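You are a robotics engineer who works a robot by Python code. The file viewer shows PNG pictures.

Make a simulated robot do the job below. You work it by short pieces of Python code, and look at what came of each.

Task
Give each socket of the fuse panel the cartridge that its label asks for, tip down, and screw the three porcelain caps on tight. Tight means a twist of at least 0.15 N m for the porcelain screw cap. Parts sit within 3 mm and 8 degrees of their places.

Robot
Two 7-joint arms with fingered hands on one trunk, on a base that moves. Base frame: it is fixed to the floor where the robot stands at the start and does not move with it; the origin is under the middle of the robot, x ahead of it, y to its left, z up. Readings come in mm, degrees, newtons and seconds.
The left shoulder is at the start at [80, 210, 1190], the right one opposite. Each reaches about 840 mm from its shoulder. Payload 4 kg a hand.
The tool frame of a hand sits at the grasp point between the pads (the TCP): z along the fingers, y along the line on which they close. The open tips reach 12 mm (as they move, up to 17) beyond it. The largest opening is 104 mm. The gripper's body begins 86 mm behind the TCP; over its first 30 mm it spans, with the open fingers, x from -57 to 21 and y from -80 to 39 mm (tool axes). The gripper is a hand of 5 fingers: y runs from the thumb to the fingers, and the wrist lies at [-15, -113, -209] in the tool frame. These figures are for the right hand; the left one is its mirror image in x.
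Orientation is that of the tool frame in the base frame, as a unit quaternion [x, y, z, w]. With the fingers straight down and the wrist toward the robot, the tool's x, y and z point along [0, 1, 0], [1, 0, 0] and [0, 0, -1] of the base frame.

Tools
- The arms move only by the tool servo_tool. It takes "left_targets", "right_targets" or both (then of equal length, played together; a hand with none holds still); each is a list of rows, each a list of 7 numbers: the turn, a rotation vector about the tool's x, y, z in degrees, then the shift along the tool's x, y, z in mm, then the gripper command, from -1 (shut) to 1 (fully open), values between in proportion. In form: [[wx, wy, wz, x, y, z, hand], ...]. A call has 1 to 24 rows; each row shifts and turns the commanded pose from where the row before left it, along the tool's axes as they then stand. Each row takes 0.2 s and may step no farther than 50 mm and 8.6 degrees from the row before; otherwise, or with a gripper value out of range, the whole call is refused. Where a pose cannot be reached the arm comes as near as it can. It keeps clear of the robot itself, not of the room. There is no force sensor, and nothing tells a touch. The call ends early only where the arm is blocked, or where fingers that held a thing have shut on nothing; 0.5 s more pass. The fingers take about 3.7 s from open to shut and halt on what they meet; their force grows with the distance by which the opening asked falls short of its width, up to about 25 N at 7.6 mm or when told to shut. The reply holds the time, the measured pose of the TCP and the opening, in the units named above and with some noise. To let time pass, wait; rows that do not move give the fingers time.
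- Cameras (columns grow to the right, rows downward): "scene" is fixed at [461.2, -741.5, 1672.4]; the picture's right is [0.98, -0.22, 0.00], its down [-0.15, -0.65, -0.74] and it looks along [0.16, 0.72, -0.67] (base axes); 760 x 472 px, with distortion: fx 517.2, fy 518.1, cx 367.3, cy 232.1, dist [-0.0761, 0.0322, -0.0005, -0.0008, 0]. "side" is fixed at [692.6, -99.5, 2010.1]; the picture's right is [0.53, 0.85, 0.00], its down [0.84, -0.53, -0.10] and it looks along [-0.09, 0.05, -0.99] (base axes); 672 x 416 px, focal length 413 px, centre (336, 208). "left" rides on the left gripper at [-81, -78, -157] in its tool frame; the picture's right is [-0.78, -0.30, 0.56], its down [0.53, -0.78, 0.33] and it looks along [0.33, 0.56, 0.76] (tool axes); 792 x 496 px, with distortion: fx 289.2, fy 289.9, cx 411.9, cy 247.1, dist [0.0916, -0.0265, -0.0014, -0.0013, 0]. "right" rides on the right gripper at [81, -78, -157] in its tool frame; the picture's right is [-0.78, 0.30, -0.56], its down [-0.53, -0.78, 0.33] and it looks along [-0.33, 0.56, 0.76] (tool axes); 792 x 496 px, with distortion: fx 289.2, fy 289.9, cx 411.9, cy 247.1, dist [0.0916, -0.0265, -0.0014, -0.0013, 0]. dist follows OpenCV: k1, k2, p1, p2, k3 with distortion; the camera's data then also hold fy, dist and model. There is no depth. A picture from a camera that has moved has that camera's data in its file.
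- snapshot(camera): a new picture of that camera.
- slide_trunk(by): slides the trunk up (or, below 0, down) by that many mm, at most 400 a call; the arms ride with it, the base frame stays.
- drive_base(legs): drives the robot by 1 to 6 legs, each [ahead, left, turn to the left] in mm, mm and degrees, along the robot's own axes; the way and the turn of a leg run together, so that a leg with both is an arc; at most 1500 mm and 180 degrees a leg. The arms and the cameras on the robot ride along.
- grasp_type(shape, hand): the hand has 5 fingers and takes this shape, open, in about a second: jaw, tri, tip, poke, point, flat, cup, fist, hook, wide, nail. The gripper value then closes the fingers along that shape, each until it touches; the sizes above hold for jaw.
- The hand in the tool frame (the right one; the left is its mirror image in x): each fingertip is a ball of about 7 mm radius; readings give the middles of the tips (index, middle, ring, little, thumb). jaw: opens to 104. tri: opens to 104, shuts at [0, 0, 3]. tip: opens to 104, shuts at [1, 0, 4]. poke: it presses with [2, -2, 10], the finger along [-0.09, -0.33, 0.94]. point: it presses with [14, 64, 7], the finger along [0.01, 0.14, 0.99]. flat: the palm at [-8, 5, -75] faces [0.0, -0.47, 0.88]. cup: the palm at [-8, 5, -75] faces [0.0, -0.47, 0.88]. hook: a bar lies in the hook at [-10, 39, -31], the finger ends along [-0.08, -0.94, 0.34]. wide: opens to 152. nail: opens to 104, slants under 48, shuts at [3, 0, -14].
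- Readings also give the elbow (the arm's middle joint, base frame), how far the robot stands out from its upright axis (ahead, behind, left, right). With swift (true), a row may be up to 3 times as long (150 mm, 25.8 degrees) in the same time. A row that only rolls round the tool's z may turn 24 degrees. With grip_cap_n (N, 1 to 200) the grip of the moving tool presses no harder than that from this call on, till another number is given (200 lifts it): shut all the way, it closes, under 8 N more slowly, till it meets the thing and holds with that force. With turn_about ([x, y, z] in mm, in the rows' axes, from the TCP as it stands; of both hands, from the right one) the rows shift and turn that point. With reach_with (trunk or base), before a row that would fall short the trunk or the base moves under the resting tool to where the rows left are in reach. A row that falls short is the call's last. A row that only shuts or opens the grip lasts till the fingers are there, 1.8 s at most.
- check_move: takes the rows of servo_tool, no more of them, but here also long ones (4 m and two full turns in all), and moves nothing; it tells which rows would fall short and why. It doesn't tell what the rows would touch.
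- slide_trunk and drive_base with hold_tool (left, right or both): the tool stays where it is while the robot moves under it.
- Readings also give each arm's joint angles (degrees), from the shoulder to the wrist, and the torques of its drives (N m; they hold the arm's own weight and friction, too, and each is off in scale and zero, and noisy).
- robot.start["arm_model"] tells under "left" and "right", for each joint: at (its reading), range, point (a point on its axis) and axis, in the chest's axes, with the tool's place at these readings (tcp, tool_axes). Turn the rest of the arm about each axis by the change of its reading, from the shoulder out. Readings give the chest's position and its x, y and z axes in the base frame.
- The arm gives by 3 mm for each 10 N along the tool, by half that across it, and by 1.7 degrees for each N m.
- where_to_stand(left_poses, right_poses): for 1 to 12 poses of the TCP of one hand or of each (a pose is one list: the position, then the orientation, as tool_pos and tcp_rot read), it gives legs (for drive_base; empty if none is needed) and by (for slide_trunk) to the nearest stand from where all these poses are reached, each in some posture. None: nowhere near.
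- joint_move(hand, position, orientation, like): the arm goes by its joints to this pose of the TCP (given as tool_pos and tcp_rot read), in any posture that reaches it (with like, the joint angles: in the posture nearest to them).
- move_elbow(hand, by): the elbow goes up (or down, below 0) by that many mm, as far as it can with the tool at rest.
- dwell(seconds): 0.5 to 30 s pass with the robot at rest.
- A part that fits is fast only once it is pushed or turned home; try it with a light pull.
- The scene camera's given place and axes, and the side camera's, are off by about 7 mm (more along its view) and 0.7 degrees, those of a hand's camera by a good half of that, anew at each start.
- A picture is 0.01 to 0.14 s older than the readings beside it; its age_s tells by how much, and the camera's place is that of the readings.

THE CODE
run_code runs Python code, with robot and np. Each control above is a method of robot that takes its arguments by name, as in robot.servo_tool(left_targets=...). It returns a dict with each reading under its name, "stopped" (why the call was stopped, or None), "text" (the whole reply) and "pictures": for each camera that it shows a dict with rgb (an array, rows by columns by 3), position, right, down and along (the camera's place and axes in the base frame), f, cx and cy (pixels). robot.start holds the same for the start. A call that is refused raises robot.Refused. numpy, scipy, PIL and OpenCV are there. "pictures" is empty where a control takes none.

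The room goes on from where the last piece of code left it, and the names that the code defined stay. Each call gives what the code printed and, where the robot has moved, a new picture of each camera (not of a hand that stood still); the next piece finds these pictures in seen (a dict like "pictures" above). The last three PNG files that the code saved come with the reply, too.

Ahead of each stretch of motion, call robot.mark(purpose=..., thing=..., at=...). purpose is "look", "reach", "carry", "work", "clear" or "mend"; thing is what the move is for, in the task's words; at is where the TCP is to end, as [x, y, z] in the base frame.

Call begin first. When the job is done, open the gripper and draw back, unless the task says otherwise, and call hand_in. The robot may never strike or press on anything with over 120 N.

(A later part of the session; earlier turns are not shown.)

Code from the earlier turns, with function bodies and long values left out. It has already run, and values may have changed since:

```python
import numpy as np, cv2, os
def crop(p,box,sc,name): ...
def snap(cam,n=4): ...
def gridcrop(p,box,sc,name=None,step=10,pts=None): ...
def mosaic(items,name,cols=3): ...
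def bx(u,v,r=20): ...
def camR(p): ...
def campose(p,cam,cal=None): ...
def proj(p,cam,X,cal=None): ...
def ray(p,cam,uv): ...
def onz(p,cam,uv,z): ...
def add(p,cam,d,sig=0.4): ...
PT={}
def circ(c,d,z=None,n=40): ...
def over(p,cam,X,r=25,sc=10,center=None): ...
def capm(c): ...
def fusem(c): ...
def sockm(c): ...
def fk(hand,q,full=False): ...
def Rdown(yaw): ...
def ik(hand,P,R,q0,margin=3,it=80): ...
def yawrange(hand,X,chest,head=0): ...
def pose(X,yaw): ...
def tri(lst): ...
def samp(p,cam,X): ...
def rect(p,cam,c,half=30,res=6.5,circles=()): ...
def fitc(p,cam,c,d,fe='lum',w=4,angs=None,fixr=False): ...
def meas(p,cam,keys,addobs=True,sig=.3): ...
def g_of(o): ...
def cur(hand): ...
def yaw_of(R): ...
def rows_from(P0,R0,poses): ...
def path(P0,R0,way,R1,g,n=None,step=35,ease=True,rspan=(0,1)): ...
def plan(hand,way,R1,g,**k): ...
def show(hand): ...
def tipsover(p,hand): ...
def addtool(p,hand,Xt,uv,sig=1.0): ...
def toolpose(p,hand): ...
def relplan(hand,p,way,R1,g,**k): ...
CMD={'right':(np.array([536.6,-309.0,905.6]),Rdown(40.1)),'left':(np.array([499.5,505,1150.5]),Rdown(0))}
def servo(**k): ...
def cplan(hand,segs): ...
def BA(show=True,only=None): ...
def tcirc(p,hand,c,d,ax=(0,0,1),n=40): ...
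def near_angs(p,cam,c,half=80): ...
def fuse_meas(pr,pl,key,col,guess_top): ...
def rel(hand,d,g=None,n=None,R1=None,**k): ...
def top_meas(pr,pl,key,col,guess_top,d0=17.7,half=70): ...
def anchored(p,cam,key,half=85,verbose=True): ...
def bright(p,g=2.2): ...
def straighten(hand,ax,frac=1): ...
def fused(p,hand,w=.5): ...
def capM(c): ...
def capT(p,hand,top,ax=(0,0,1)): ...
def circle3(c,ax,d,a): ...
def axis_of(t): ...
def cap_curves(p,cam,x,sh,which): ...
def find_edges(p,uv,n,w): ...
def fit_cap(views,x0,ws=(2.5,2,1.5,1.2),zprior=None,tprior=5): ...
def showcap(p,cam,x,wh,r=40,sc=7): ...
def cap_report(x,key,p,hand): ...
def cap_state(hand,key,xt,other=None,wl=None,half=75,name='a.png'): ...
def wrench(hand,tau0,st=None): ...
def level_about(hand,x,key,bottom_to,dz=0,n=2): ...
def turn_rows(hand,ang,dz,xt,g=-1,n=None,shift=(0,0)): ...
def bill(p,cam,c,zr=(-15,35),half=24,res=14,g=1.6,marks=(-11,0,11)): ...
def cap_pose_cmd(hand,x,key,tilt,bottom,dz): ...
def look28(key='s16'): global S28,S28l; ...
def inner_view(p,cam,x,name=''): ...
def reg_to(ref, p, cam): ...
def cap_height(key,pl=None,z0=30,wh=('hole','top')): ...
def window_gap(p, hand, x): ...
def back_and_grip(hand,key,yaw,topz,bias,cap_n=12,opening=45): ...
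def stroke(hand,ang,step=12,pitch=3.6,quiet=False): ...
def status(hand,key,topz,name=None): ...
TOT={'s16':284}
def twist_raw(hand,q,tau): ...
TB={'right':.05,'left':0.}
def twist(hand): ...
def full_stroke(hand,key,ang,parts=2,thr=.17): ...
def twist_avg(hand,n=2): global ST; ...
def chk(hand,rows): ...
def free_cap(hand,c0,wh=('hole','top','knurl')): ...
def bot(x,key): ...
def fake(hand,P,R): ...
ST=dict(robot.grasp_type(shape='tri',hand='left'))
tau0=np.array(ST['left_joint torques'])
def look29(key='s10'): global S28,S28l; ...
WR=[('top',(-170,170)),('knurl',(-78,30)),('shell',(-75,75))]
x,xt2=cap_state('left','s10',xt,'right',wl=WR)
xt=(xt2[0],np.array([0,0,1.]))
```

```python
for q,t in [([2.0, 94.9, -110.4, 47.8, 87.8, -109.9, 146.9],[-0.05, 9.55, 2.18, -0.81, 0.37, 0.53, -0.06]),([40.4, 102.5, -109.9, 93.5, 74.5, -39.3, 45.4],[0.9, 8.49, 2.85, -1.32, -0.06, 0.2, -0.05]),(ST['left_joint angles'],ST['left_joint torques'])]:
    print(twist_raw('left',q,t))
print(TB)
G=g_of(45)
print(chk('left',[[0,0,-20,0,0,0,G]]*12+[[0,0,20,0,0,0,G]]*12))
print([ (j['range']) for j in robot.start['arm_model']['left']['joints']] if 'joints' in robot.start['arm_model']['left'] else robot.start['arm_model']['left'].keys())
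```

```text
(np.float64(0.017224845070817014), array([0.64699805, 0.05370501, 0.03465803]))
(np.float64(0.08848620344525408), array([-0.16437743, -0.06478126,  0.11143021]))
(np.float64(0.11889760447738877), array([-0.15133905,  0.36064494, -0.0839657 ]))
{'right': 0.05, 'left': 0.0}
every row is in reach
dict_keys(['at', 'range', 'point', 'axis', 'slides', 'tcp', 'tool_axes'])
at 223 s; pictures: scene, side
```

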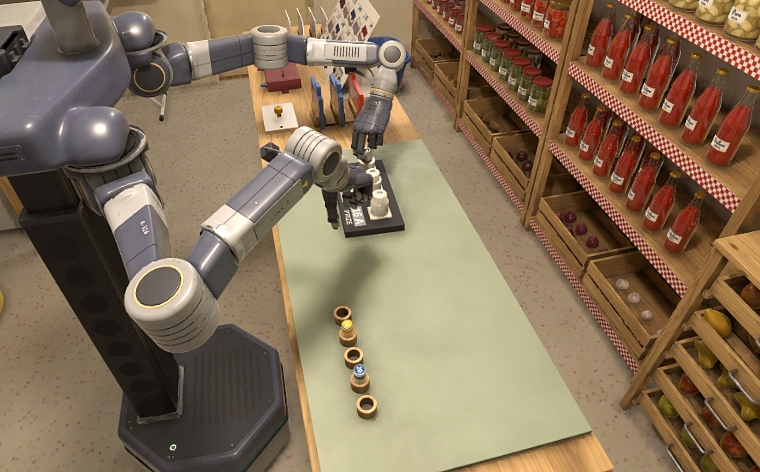

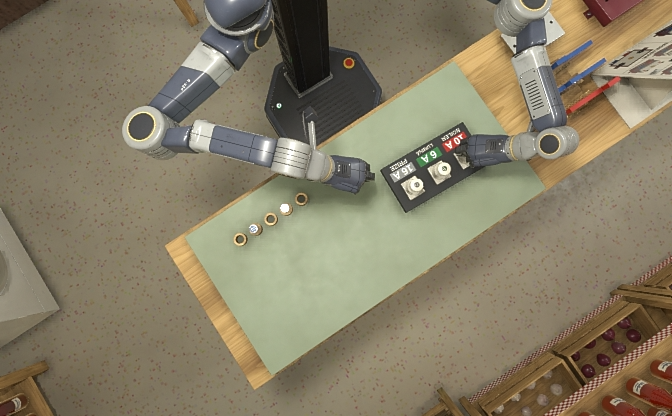

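```python
BL=[-1.8,-0.6,1.5]
back_and_grip('left','s10',105,31.9-TOT['s10']/100,BL)
print('twist',twist('left'), cur('left')[0]-CMD['left'][0], ST['left_elbow'])
im,g=status('left','s10',29.6,'a.png')
print(chk('left',[[0,0,12,0,0,0.12,-1]]*20))
```

```text
left t 229.3 [673.3 336.9 942.8] yaw 104.8 tilt [-0.26  0.2 ] open 26.3 stop None
   tips [-7.7, 18.7, 4.2] [8.8, 17.8, 4.1] [-0.1, -23.0, 3.5] 
   q [3.0, 92.5, -105.3, 48.5, 82.6, -112.0, 146.8] tau [0.52, 14.23, 2.36, -1.47, -0.36, -0.79, 0.0] chest [112.2, 196.9, 1190.8]
   cmd [674.3 337.9 942.1] yaw 105.0 tilt [0. 0.]
twist 0.04326432110175475 [-0.95627741 -1.03322765  0.71560092] [485.6, 442.5, 1208.8]
  cap [-0.1  0.9 30.1] tilt [-0.3  0.4] err 0.17 in tool [-0.   0.4 -6.6] gap 11.10 tau7 0.0
every row is in reach
at 229 s; pictures: scene, left, side, a.png
```

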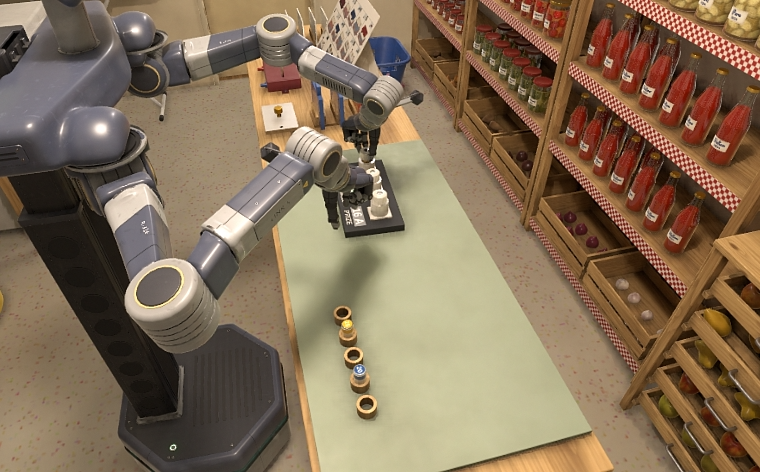

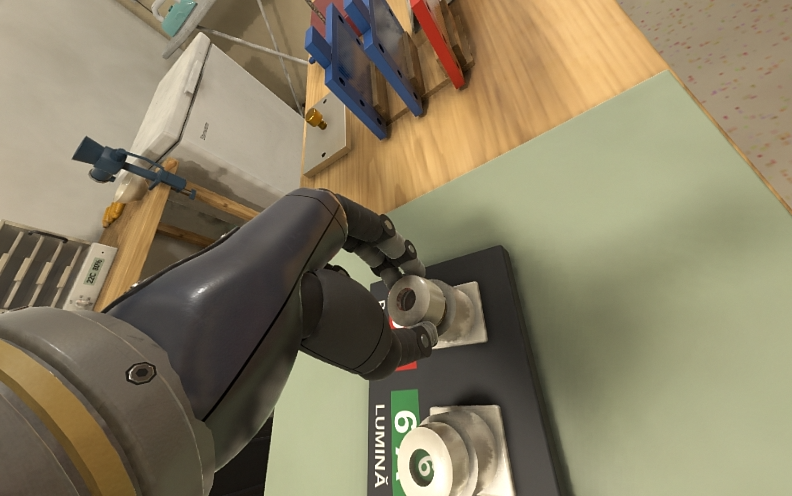

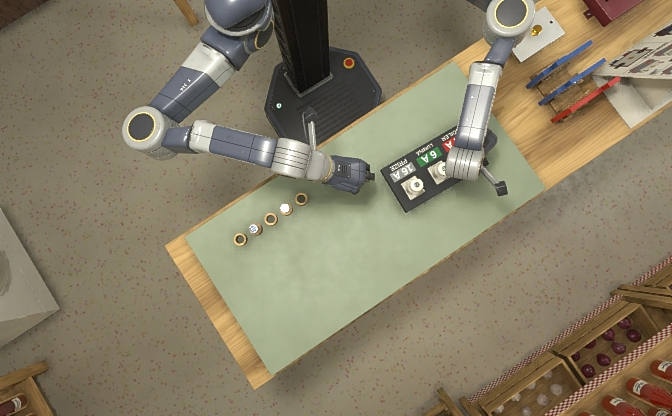

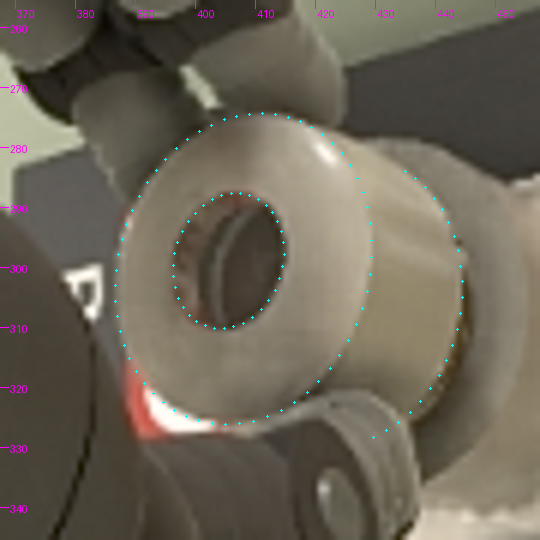

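```python
r=full_stroke('left','s10',240,parts=1,thr=.22); print(r, ST['left_elbow'], ST['left_joint angles'])
im,g=status('left','s10',27.3,'a.png')
```

```text
tot 475 twist 0.05 yaw -135.3/-135.0 d [-1.9 -0.9  1.8] tau [1.38, 15.56, 2.28, -0.87, 0.1, -0.45, 0.03] tips [-8.8, 19.5, 4.3] [8.9, 18.5, 4.9] [0.4, -21.7, 3.5] None
False [477.0, 497.5, 1166.3] [13.7, 85.6, -88.5, 27.4, 119.2, -105.4, -117.9]
  cap [-1.9 -1.  27.3] tilt [-0.5 -0.7] err 0.14 in tool [ 0.1  1.2 -6.2] gap 9.65 tau7 0.03
at 234 s; pictures: scene, left, side, a.png
```

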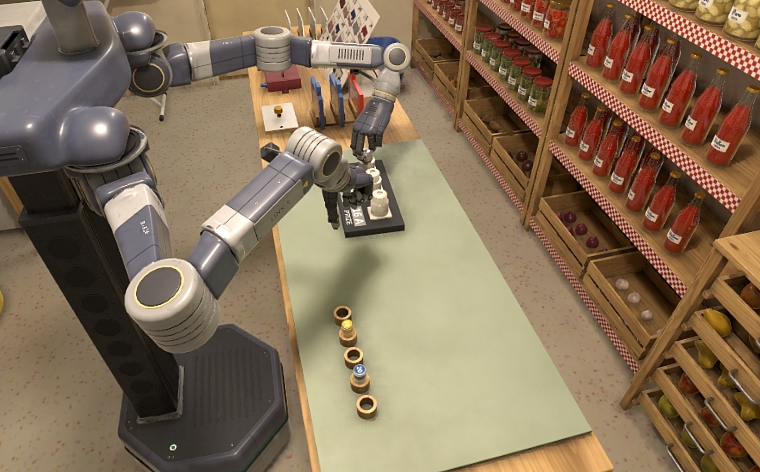

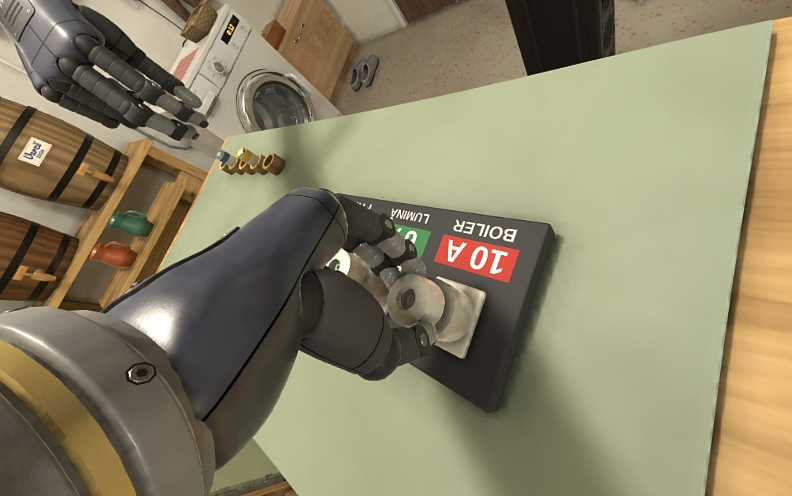

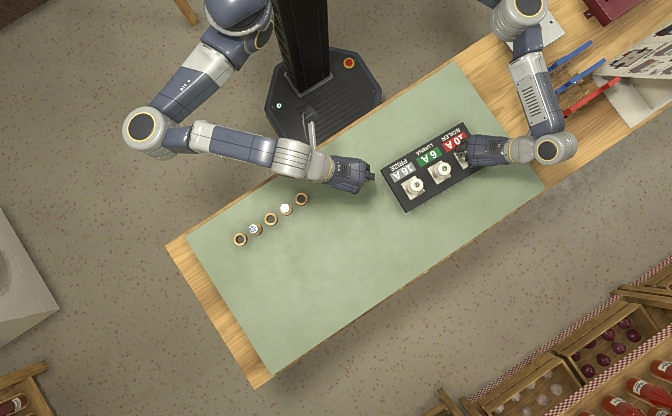

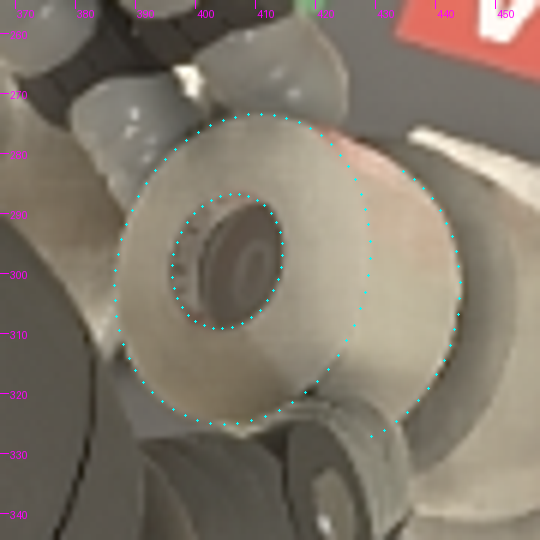

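```python
back_and_grip('left','s10',105,31.9-TOT['s10']/100,BL)
print('twist',twist('left'), cur('left')[0]-CMD['left'][0], ST['left_elbow'])
im1,g=status('left','s10',27.3)
ok=chk('left',[[0,0,12,0,0,0.12,-1]]*20); print(ok)
if ok.startswith('every') and not ST['stopped'] and 24<ST['left_opening']<30 if 'left_opening' in ST else ok.startswith('every') and not ST['stopped']:
    r=full_stroke('left','s10',240,parts=1,thr=.22); print(r, ST['left_elbow'], ST['left_joint angles'])
    im2,g=status('left','s10',24.9)
    mosaic([im1,im2],'a.png',2)
```

```text
left t 239.6 [672.8 338.1 941.4] yaw 104.8 tilt [-0.11 -0.01] open 25.7 stop None
   tips [-8.8, 19.5, 4.3] [9.2, 18.5, 3.5] [0.1, -24.1, 3.0] 
   q [3.1, 92.3, -105.4, 48.6, 82.6, -111.7, 147.0] tau [0.29, 13.83, 2.5, -1.36, -0.48, -0.53, 0.13] chest [112.1, 197.0, 1191.1]
   cmd [674.3 337.9 939.7] yaw 105.0 tilt [0. 0.]
twist -0.07804710067444906 [-1.45627741  0.16677235  1.71560092] [485.5, 444.5, 1207.1]
  cap [-0.5  1.4 28. ] tilt [-0.4  0.4] err 0.20 in tool [ 0.1 -0.2 -6.4] gap 8.90 tau7 0.13
every row is in reach
  tot 715 twist 0.05 yaw -135.2/-135.0 d [-2.5 -1.8  1.4] tau [1.82, 15.71, 1.7, -0.44, 0.3, -0.69, 0.07] tips [-9.5, 18.6, 3.9] [7.9, 18.9, 4.6] [0.2, -22.0, 3.2] None
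False [474.3, 499.0, 1168.6] [13.5, 85.7, -89.3, 27.4, 119.9, -105.2, -117.9]
  cap [-2.4 -1.  25.5] tilt [-0.1 -0.2] err 0.20 in tool [-0.2  0.5 -6.2] gap 13.45 tau7 0.07
at 244 s; pictures: scene, side, a.png
```

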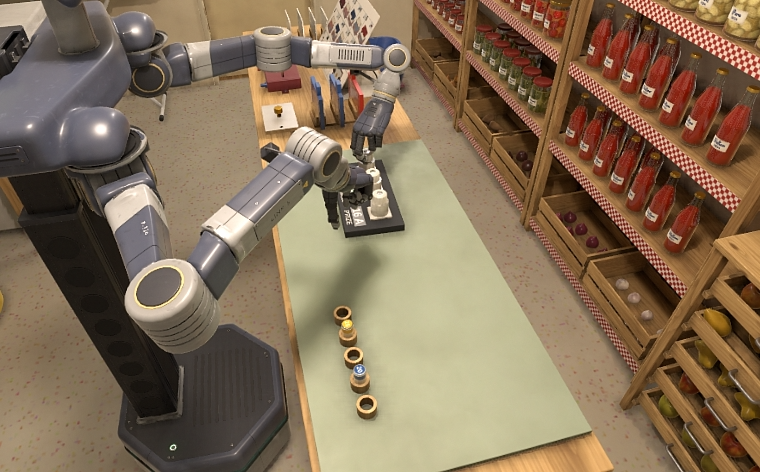

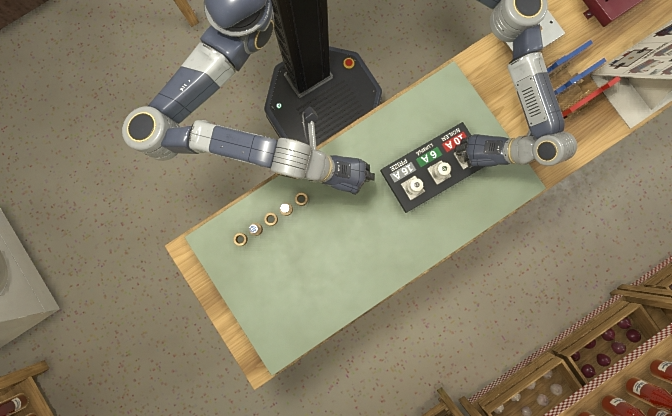

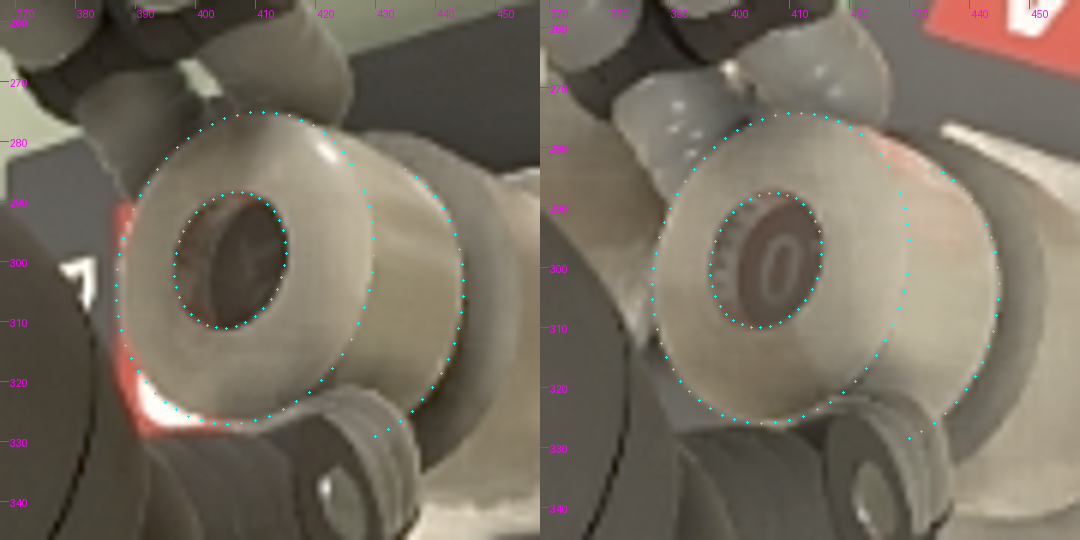

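```python
back_and_grip('left','s10',107,32.0-TOT['s10']/100,BL,cap_n=21)
print('twist',twist('left'), cur('left')[0]-CMD['left'][0], ST['left_elbow'])
im1,g=status('left','s10',25)
ok=chk('left',[[0,0,12,0,0,0.12,-1]]*21); print(ok)
if ok.startswith('every') and not ST['stopped']:
    r=full_stroke('left','s10',180,parts=1,thr=.25)
    if not r: r=full_stroke('left','s10',36,parts=3,thr=.28)
    print(r, ST['left_elbow'], ST['left_joint angles'])
    im2,g=status('left','s10',22.8)
    mosaic([im1,im2],'a.png',2)
```

```text
left t 250.1 [672.9 336.5 938.9] yaw 106.8 tilt [-0.28  0.31] open 26.6 stop None
   tips [-9.3, 18.6, 3.9] [9.5, 19.1, 3.2] [0.2, -22.0, 3.2] 
   q [1.7, 93.3, -109.3, 46.6, 86.8, -110.6, 147.8] tau [0.37, 14.58, 2.17, -2.03, -0.5, -1.01, 0.05] chest [111.7, 198.5, 1190.3]
   cmd [674.3 337.9 937.4] yaw 107.0 tilt [0. 0.]
twist 0.006470686553088209 [-1.35627741 -1.43322765  1.51560092] [484.3, 437.1, 1215.3]
  cap [-0.5  0.6 25. ] tilt [-0.1  0.7] err 0.21 in tool [ 0.8  1.1 -6. ] gap 14.30 tau7 0.05
every row is in reach
  tot 895 twist 0.08 yaw -73.2/-73.0 d [-3.  -0.3  2.3] tau [1.81, 12.95, 5.41, -1.45, -0.06, 0.57, -0.12] tips [-9.3, 18.6, 3.9] [9.5, 19.1, 3.2] [0.1, -21.2, 2.2] None
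  tot 907 twist 0.09 yaw -85.3/-85.0 d [-3.3 -0.1  2.3] tau [1.96, 13.2, 4.66, -1.06, 0.08, 0.32, -0.1] tips [-9.3, 18.6, 3.9] [8.9, 19.8, 3.8] [-0.1, -20.7, 3.0] None
  tot 919 twist 0.10 yaw -97.1/-97.0 d [-3.  -0.   2.5] tau [1.65, 13.87, 4.01, -0.45, 0.48, 0.22, -0.07] tips [-9.3, 18.6, 3.9] [9.3, 18.9, 4.4] [-0.1, -20.7, 3.0] None
  tot 931 twist 0.18 yaw -108.8/-109.0 d [-2.3 -0.4  2. ] tau [2.32, 15.16, 4.3, 0.2, 0.6, -0.48, -0.05] tips [-8.2, 19.7, 4.5] [9.3, 18.9, 4.4] [-3.3, -20.3, 3.0] None
False [446.3, 562.1, 1160.9] [26.9, 84.6, -88.7, 46.8, 122.3, -87.1, -90.9]
  cap [-2.6 -1.3 23.7] tilt [ 0.5 -0.2] err 0.19 in tool [-0.9  1.7 -6.1] gap 11.60 tau7 -0.05
at 255 s; pictures: scene, left, side, a.png
```

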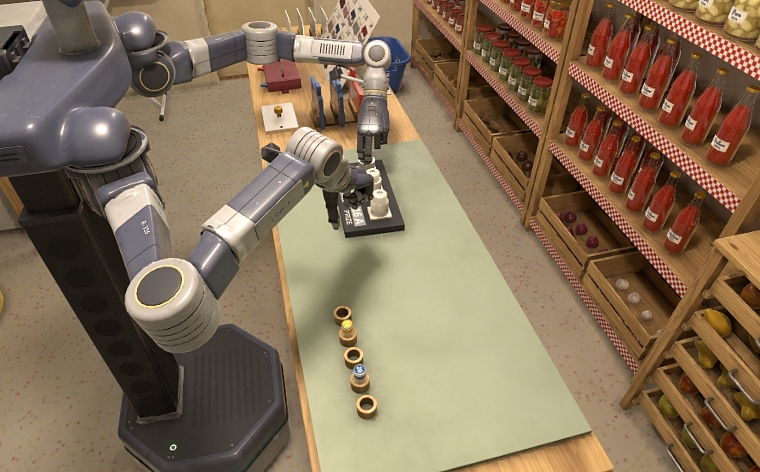

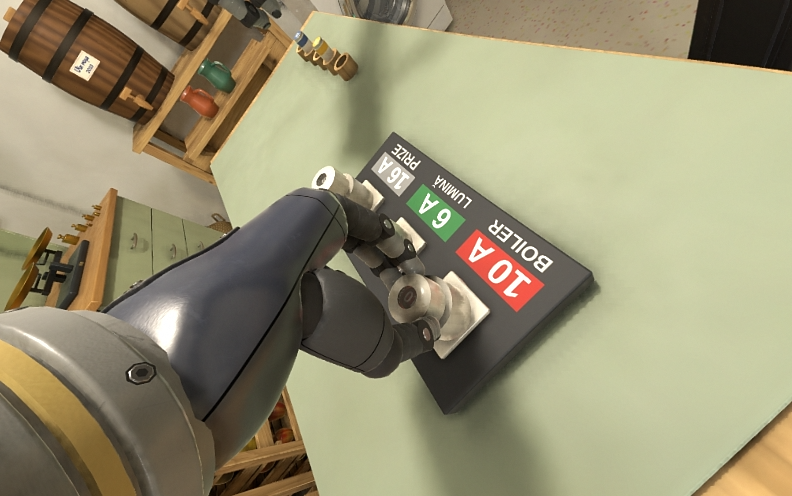

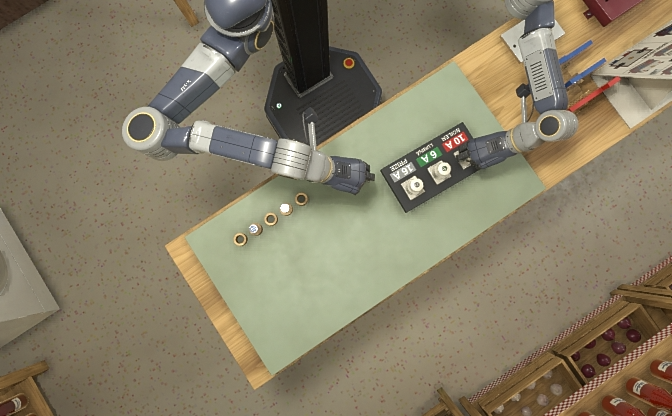

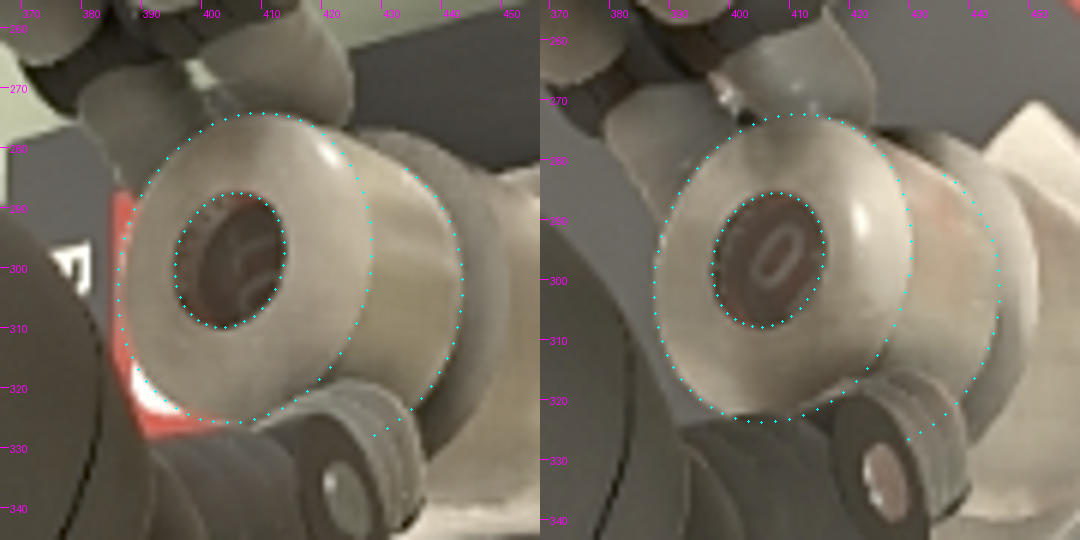

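```python
r=full_stroke('left','s10',14,parts=1,thr=.28)
T=twist_avg('left',2)
im2,g=status('left','s10',22.8,'a.png')
```

```text
tot 945 twist 0.34 yaw -122.4/-123.0 d [-1.6 -2.9  3.1] tau [2.18, 14.97, 2.56, 0.23, 0.11, -1.37, -0.07] tips [-8.2, 19.7, 4.5] [9.7, 17.4, 4.2] [-4.8, -20.0, 2.6] None
twist [0.34 0.39 0.45] mean 0.39 tips [-8.2, 19.7, 4.5] [9.7, 17.4, 4.2] [-3.0, -20.2, 3.0]
  cap [-2.4 -2.2 24.4] tilt [ 0.1 -0.7] err 0.18 in tool [-1.8  1.4 -6.3] gap 11.45 tau7 -0.18
at 257 s; pictures: scene, left, side, a.png
```

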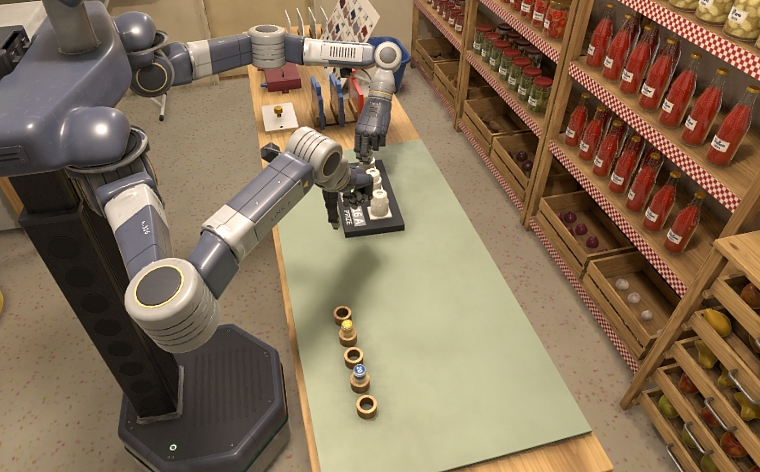

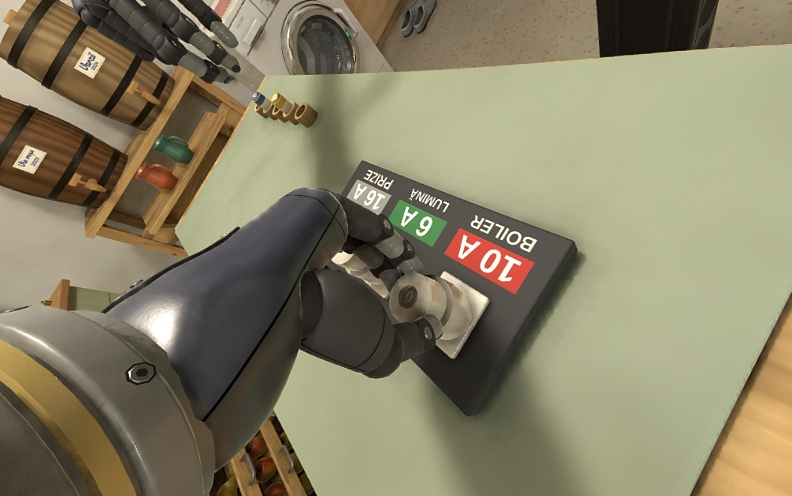

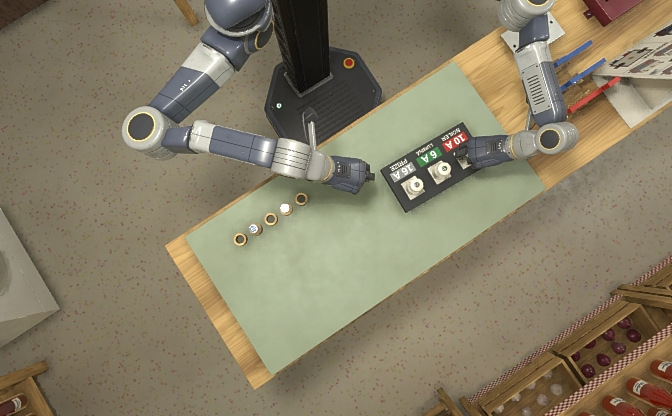

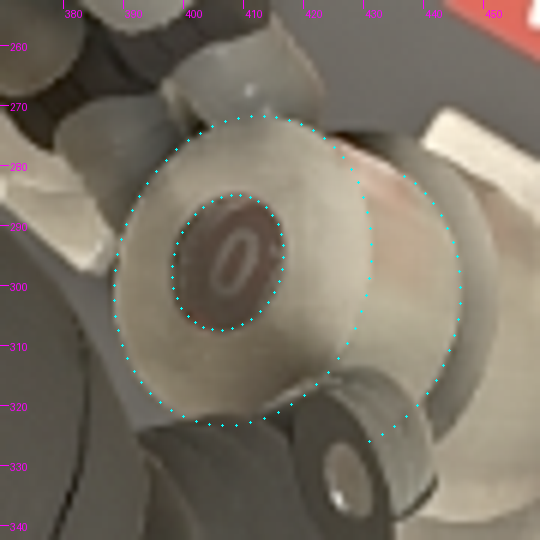

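```python
robot.mark(purpose='clear',thing='porcelain cap of the 10 A socket',at=[590,370,1050])
G=g_of(50); P,R=CMD['left']
rows=[[0,0,0,0,0,0,G]]+cplan('left',[([P+[0,0,40]],R,G,dict(n=3)),([P+[-15,5,80],np.array([590,370,1050.])],Rdown(-85),G,dict(n=8))])
print(np.round(rows,1)); ok=chk('left',rows); print(ok)
if ok.startswith('every'):
    servo(left_targets=rows); print(ST['left_elbow'])
```

```text
[[  0.    0.    0.    0.    0.    0.   -0. ]
 [  0.    0.    0.    0.    0.  -11.4  -0. ]
 [  0.    0.    0.    0.    0.  -17.2  -0. ]
 [  0.    0.    0.    0.    0.  -11.4  -0. ]
 [  0.    0.   -3.3  -3.8   1.  -10.   -0. ]
 [  0.    0.   -4.1  -4.9   1.  -12.7  -0. ]
 [  0.    0.   -5.4  -6.5   0.8 -16.4  -0. ]
 [  0.    0.   -6.2 -18.1  -0.3  -9.3  -0. ]
 [  0.    0.   -6.2 -18.5  -2.4  -8.7  -0. ]
 [  0.    0.   -5.4 -15.6  -3.8  -7.5  -0. ]
 [  0.    0.   -4.1 -11.6  -4.   -5.8  -0. ]
 [  0.    0.   -3.3  -8.9  -3.8  -4.6  -0. ]]
every row is in reach
left t 261.0 [ 587.   369.7 1053. ] yaw -85.0 tilt [ 0.24 -0.22] open 49.8 stop None
   tips [-8.9, 31.9, 3.7] [8.8, 33.4, 4.5] [-1.3, -33.2, 2.7] 
   q [53.7, 97.2, -82.7, 85.1, 126.2, -75.0, -54.5] tau [0.34, 10.38, 4.6, -1.37, 0.63, 0.42, 0.12] chest [110.5, 198.4, 1191.1]
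   cmd [ 590.  370. 1050.] yaw -85.0 tilt [0. 0.]
[347.8, 662.3, 1226.3]
at 261 s; pictures: scene, left, side
```

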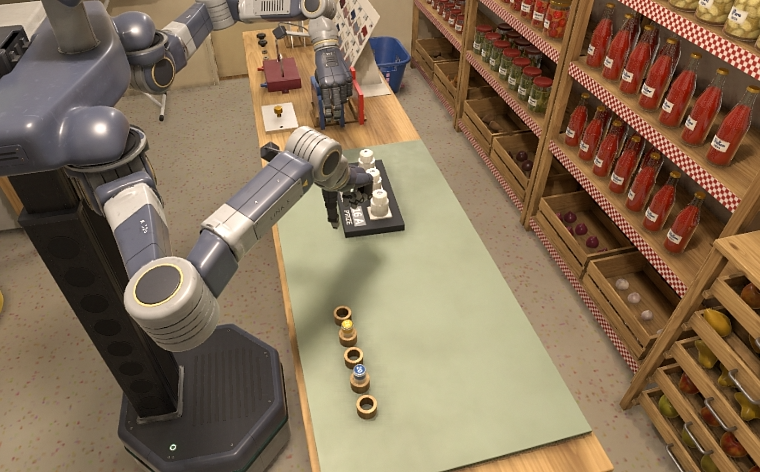

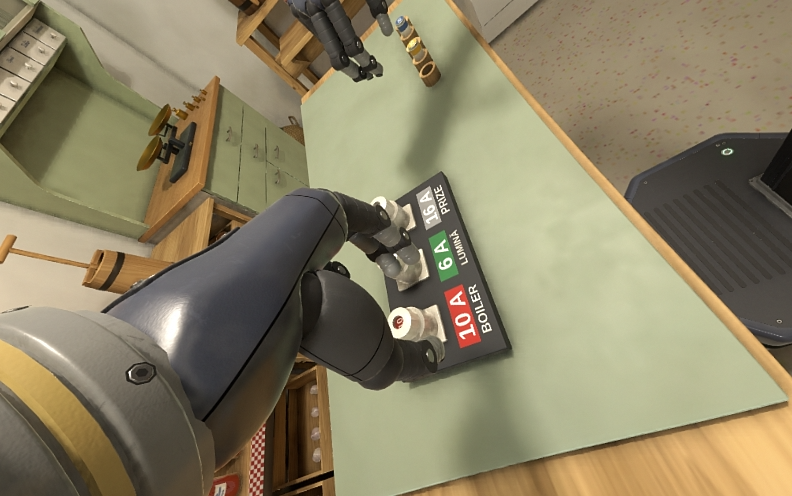

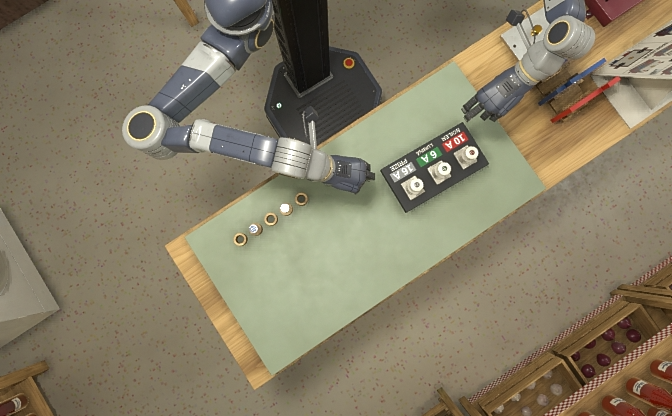

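```python
pr=snap('right',6)
ims=[]
for k in ['s10','s6','s16']:
    try:
        a=anchored(pr,'right',k,verbose=False)
    except Exception as e:
        print(k,'anchor fail',e); a=pr
    ims.append(bill(pr,'right',PT[k],g=1.1))
    try:
        x,e=fit_cap([(pr,'right',['top'])],np.r_[PT[k]+[0,0,22.6],0,0],zprior=2); print(k,(x[:3]-PT[k]).round(1),x[3:].round(1),round(e,2))
    except Exception as e: print('fit',e)
mosaic(ims,'a.png',3)
from PIL import Image
s0=robot.start['pictures']['side']['rgb']; s1=snap('side',4)['rgb']
def cr(a,b,z): return Image.fromarray(np.clip(a,0,255).astype('uint8')).crop(b).resize(((b[2]-b[0])*z,(b[3]-b[1])*z),Image.BICUBIC)
b=(200,0,672,300)
mosaic([cr(s0,b,2),cr(s1,b,2)],'b.png',2)
cr(pr['rgb'],(260,10,560,290),3).save('c.png')
```

```text
s10 [ 1.7  2.8 22.6] [0.7 1.2] 0.1
s6 [ 1.5  2.3 22.6] [0.4 0.9] 0.09
s16 [ 1.3  1.9 22.6] [0.4 0.4] 0.1
at 261 s; pictures: b.png, c.png
```

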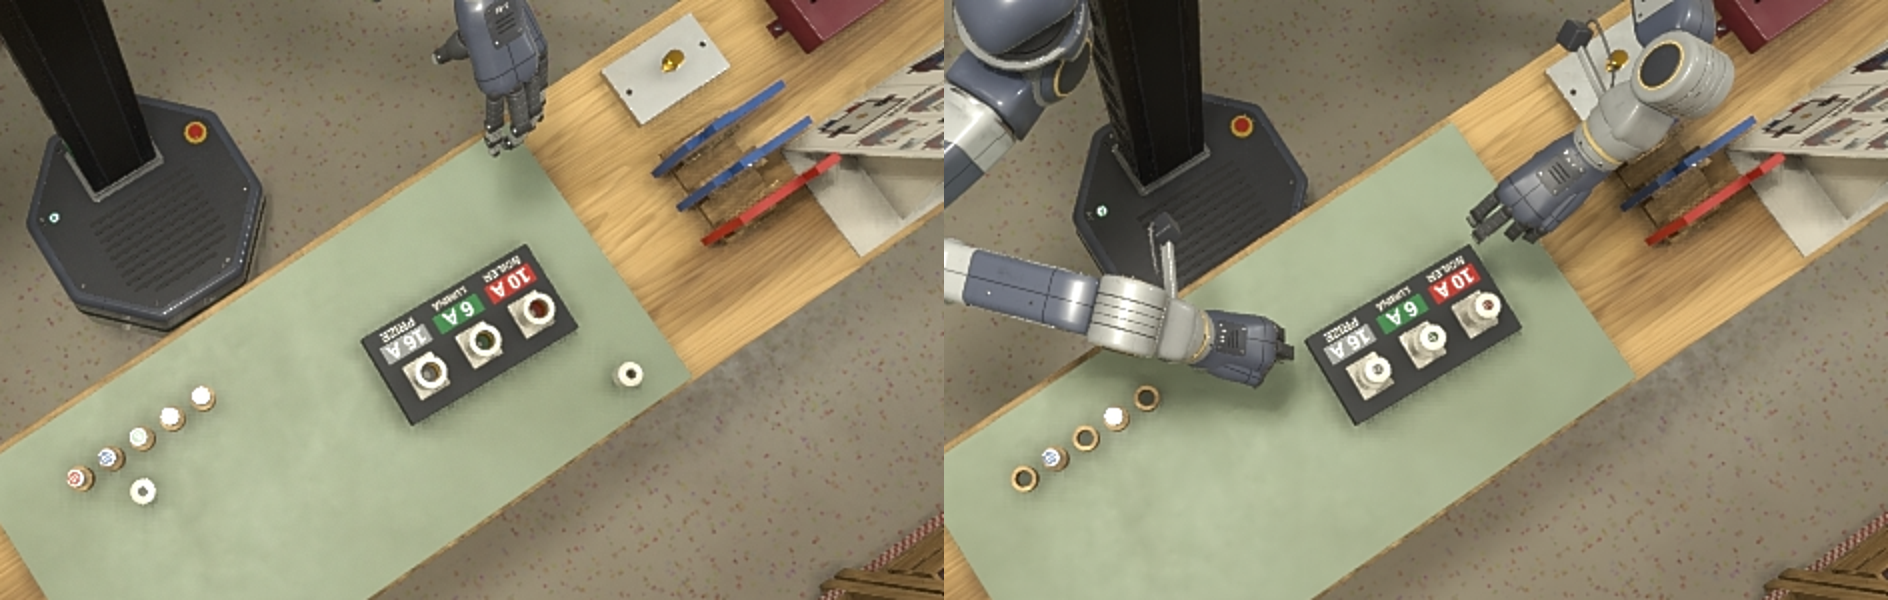

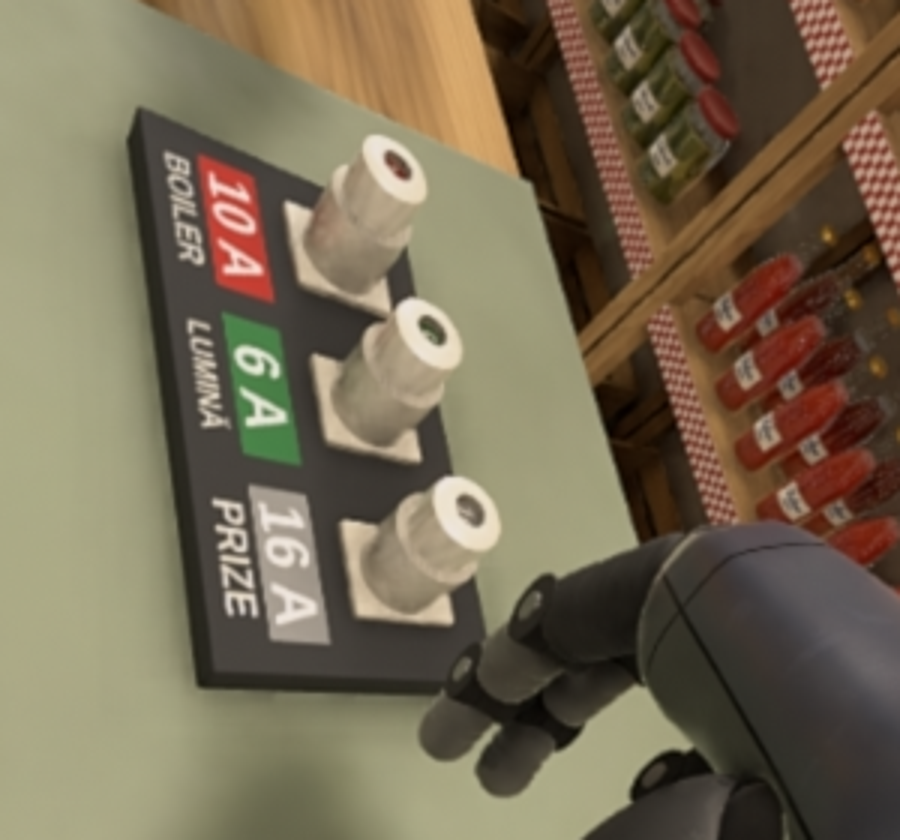

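Request:
hand_in()

```text
Handed in.
```

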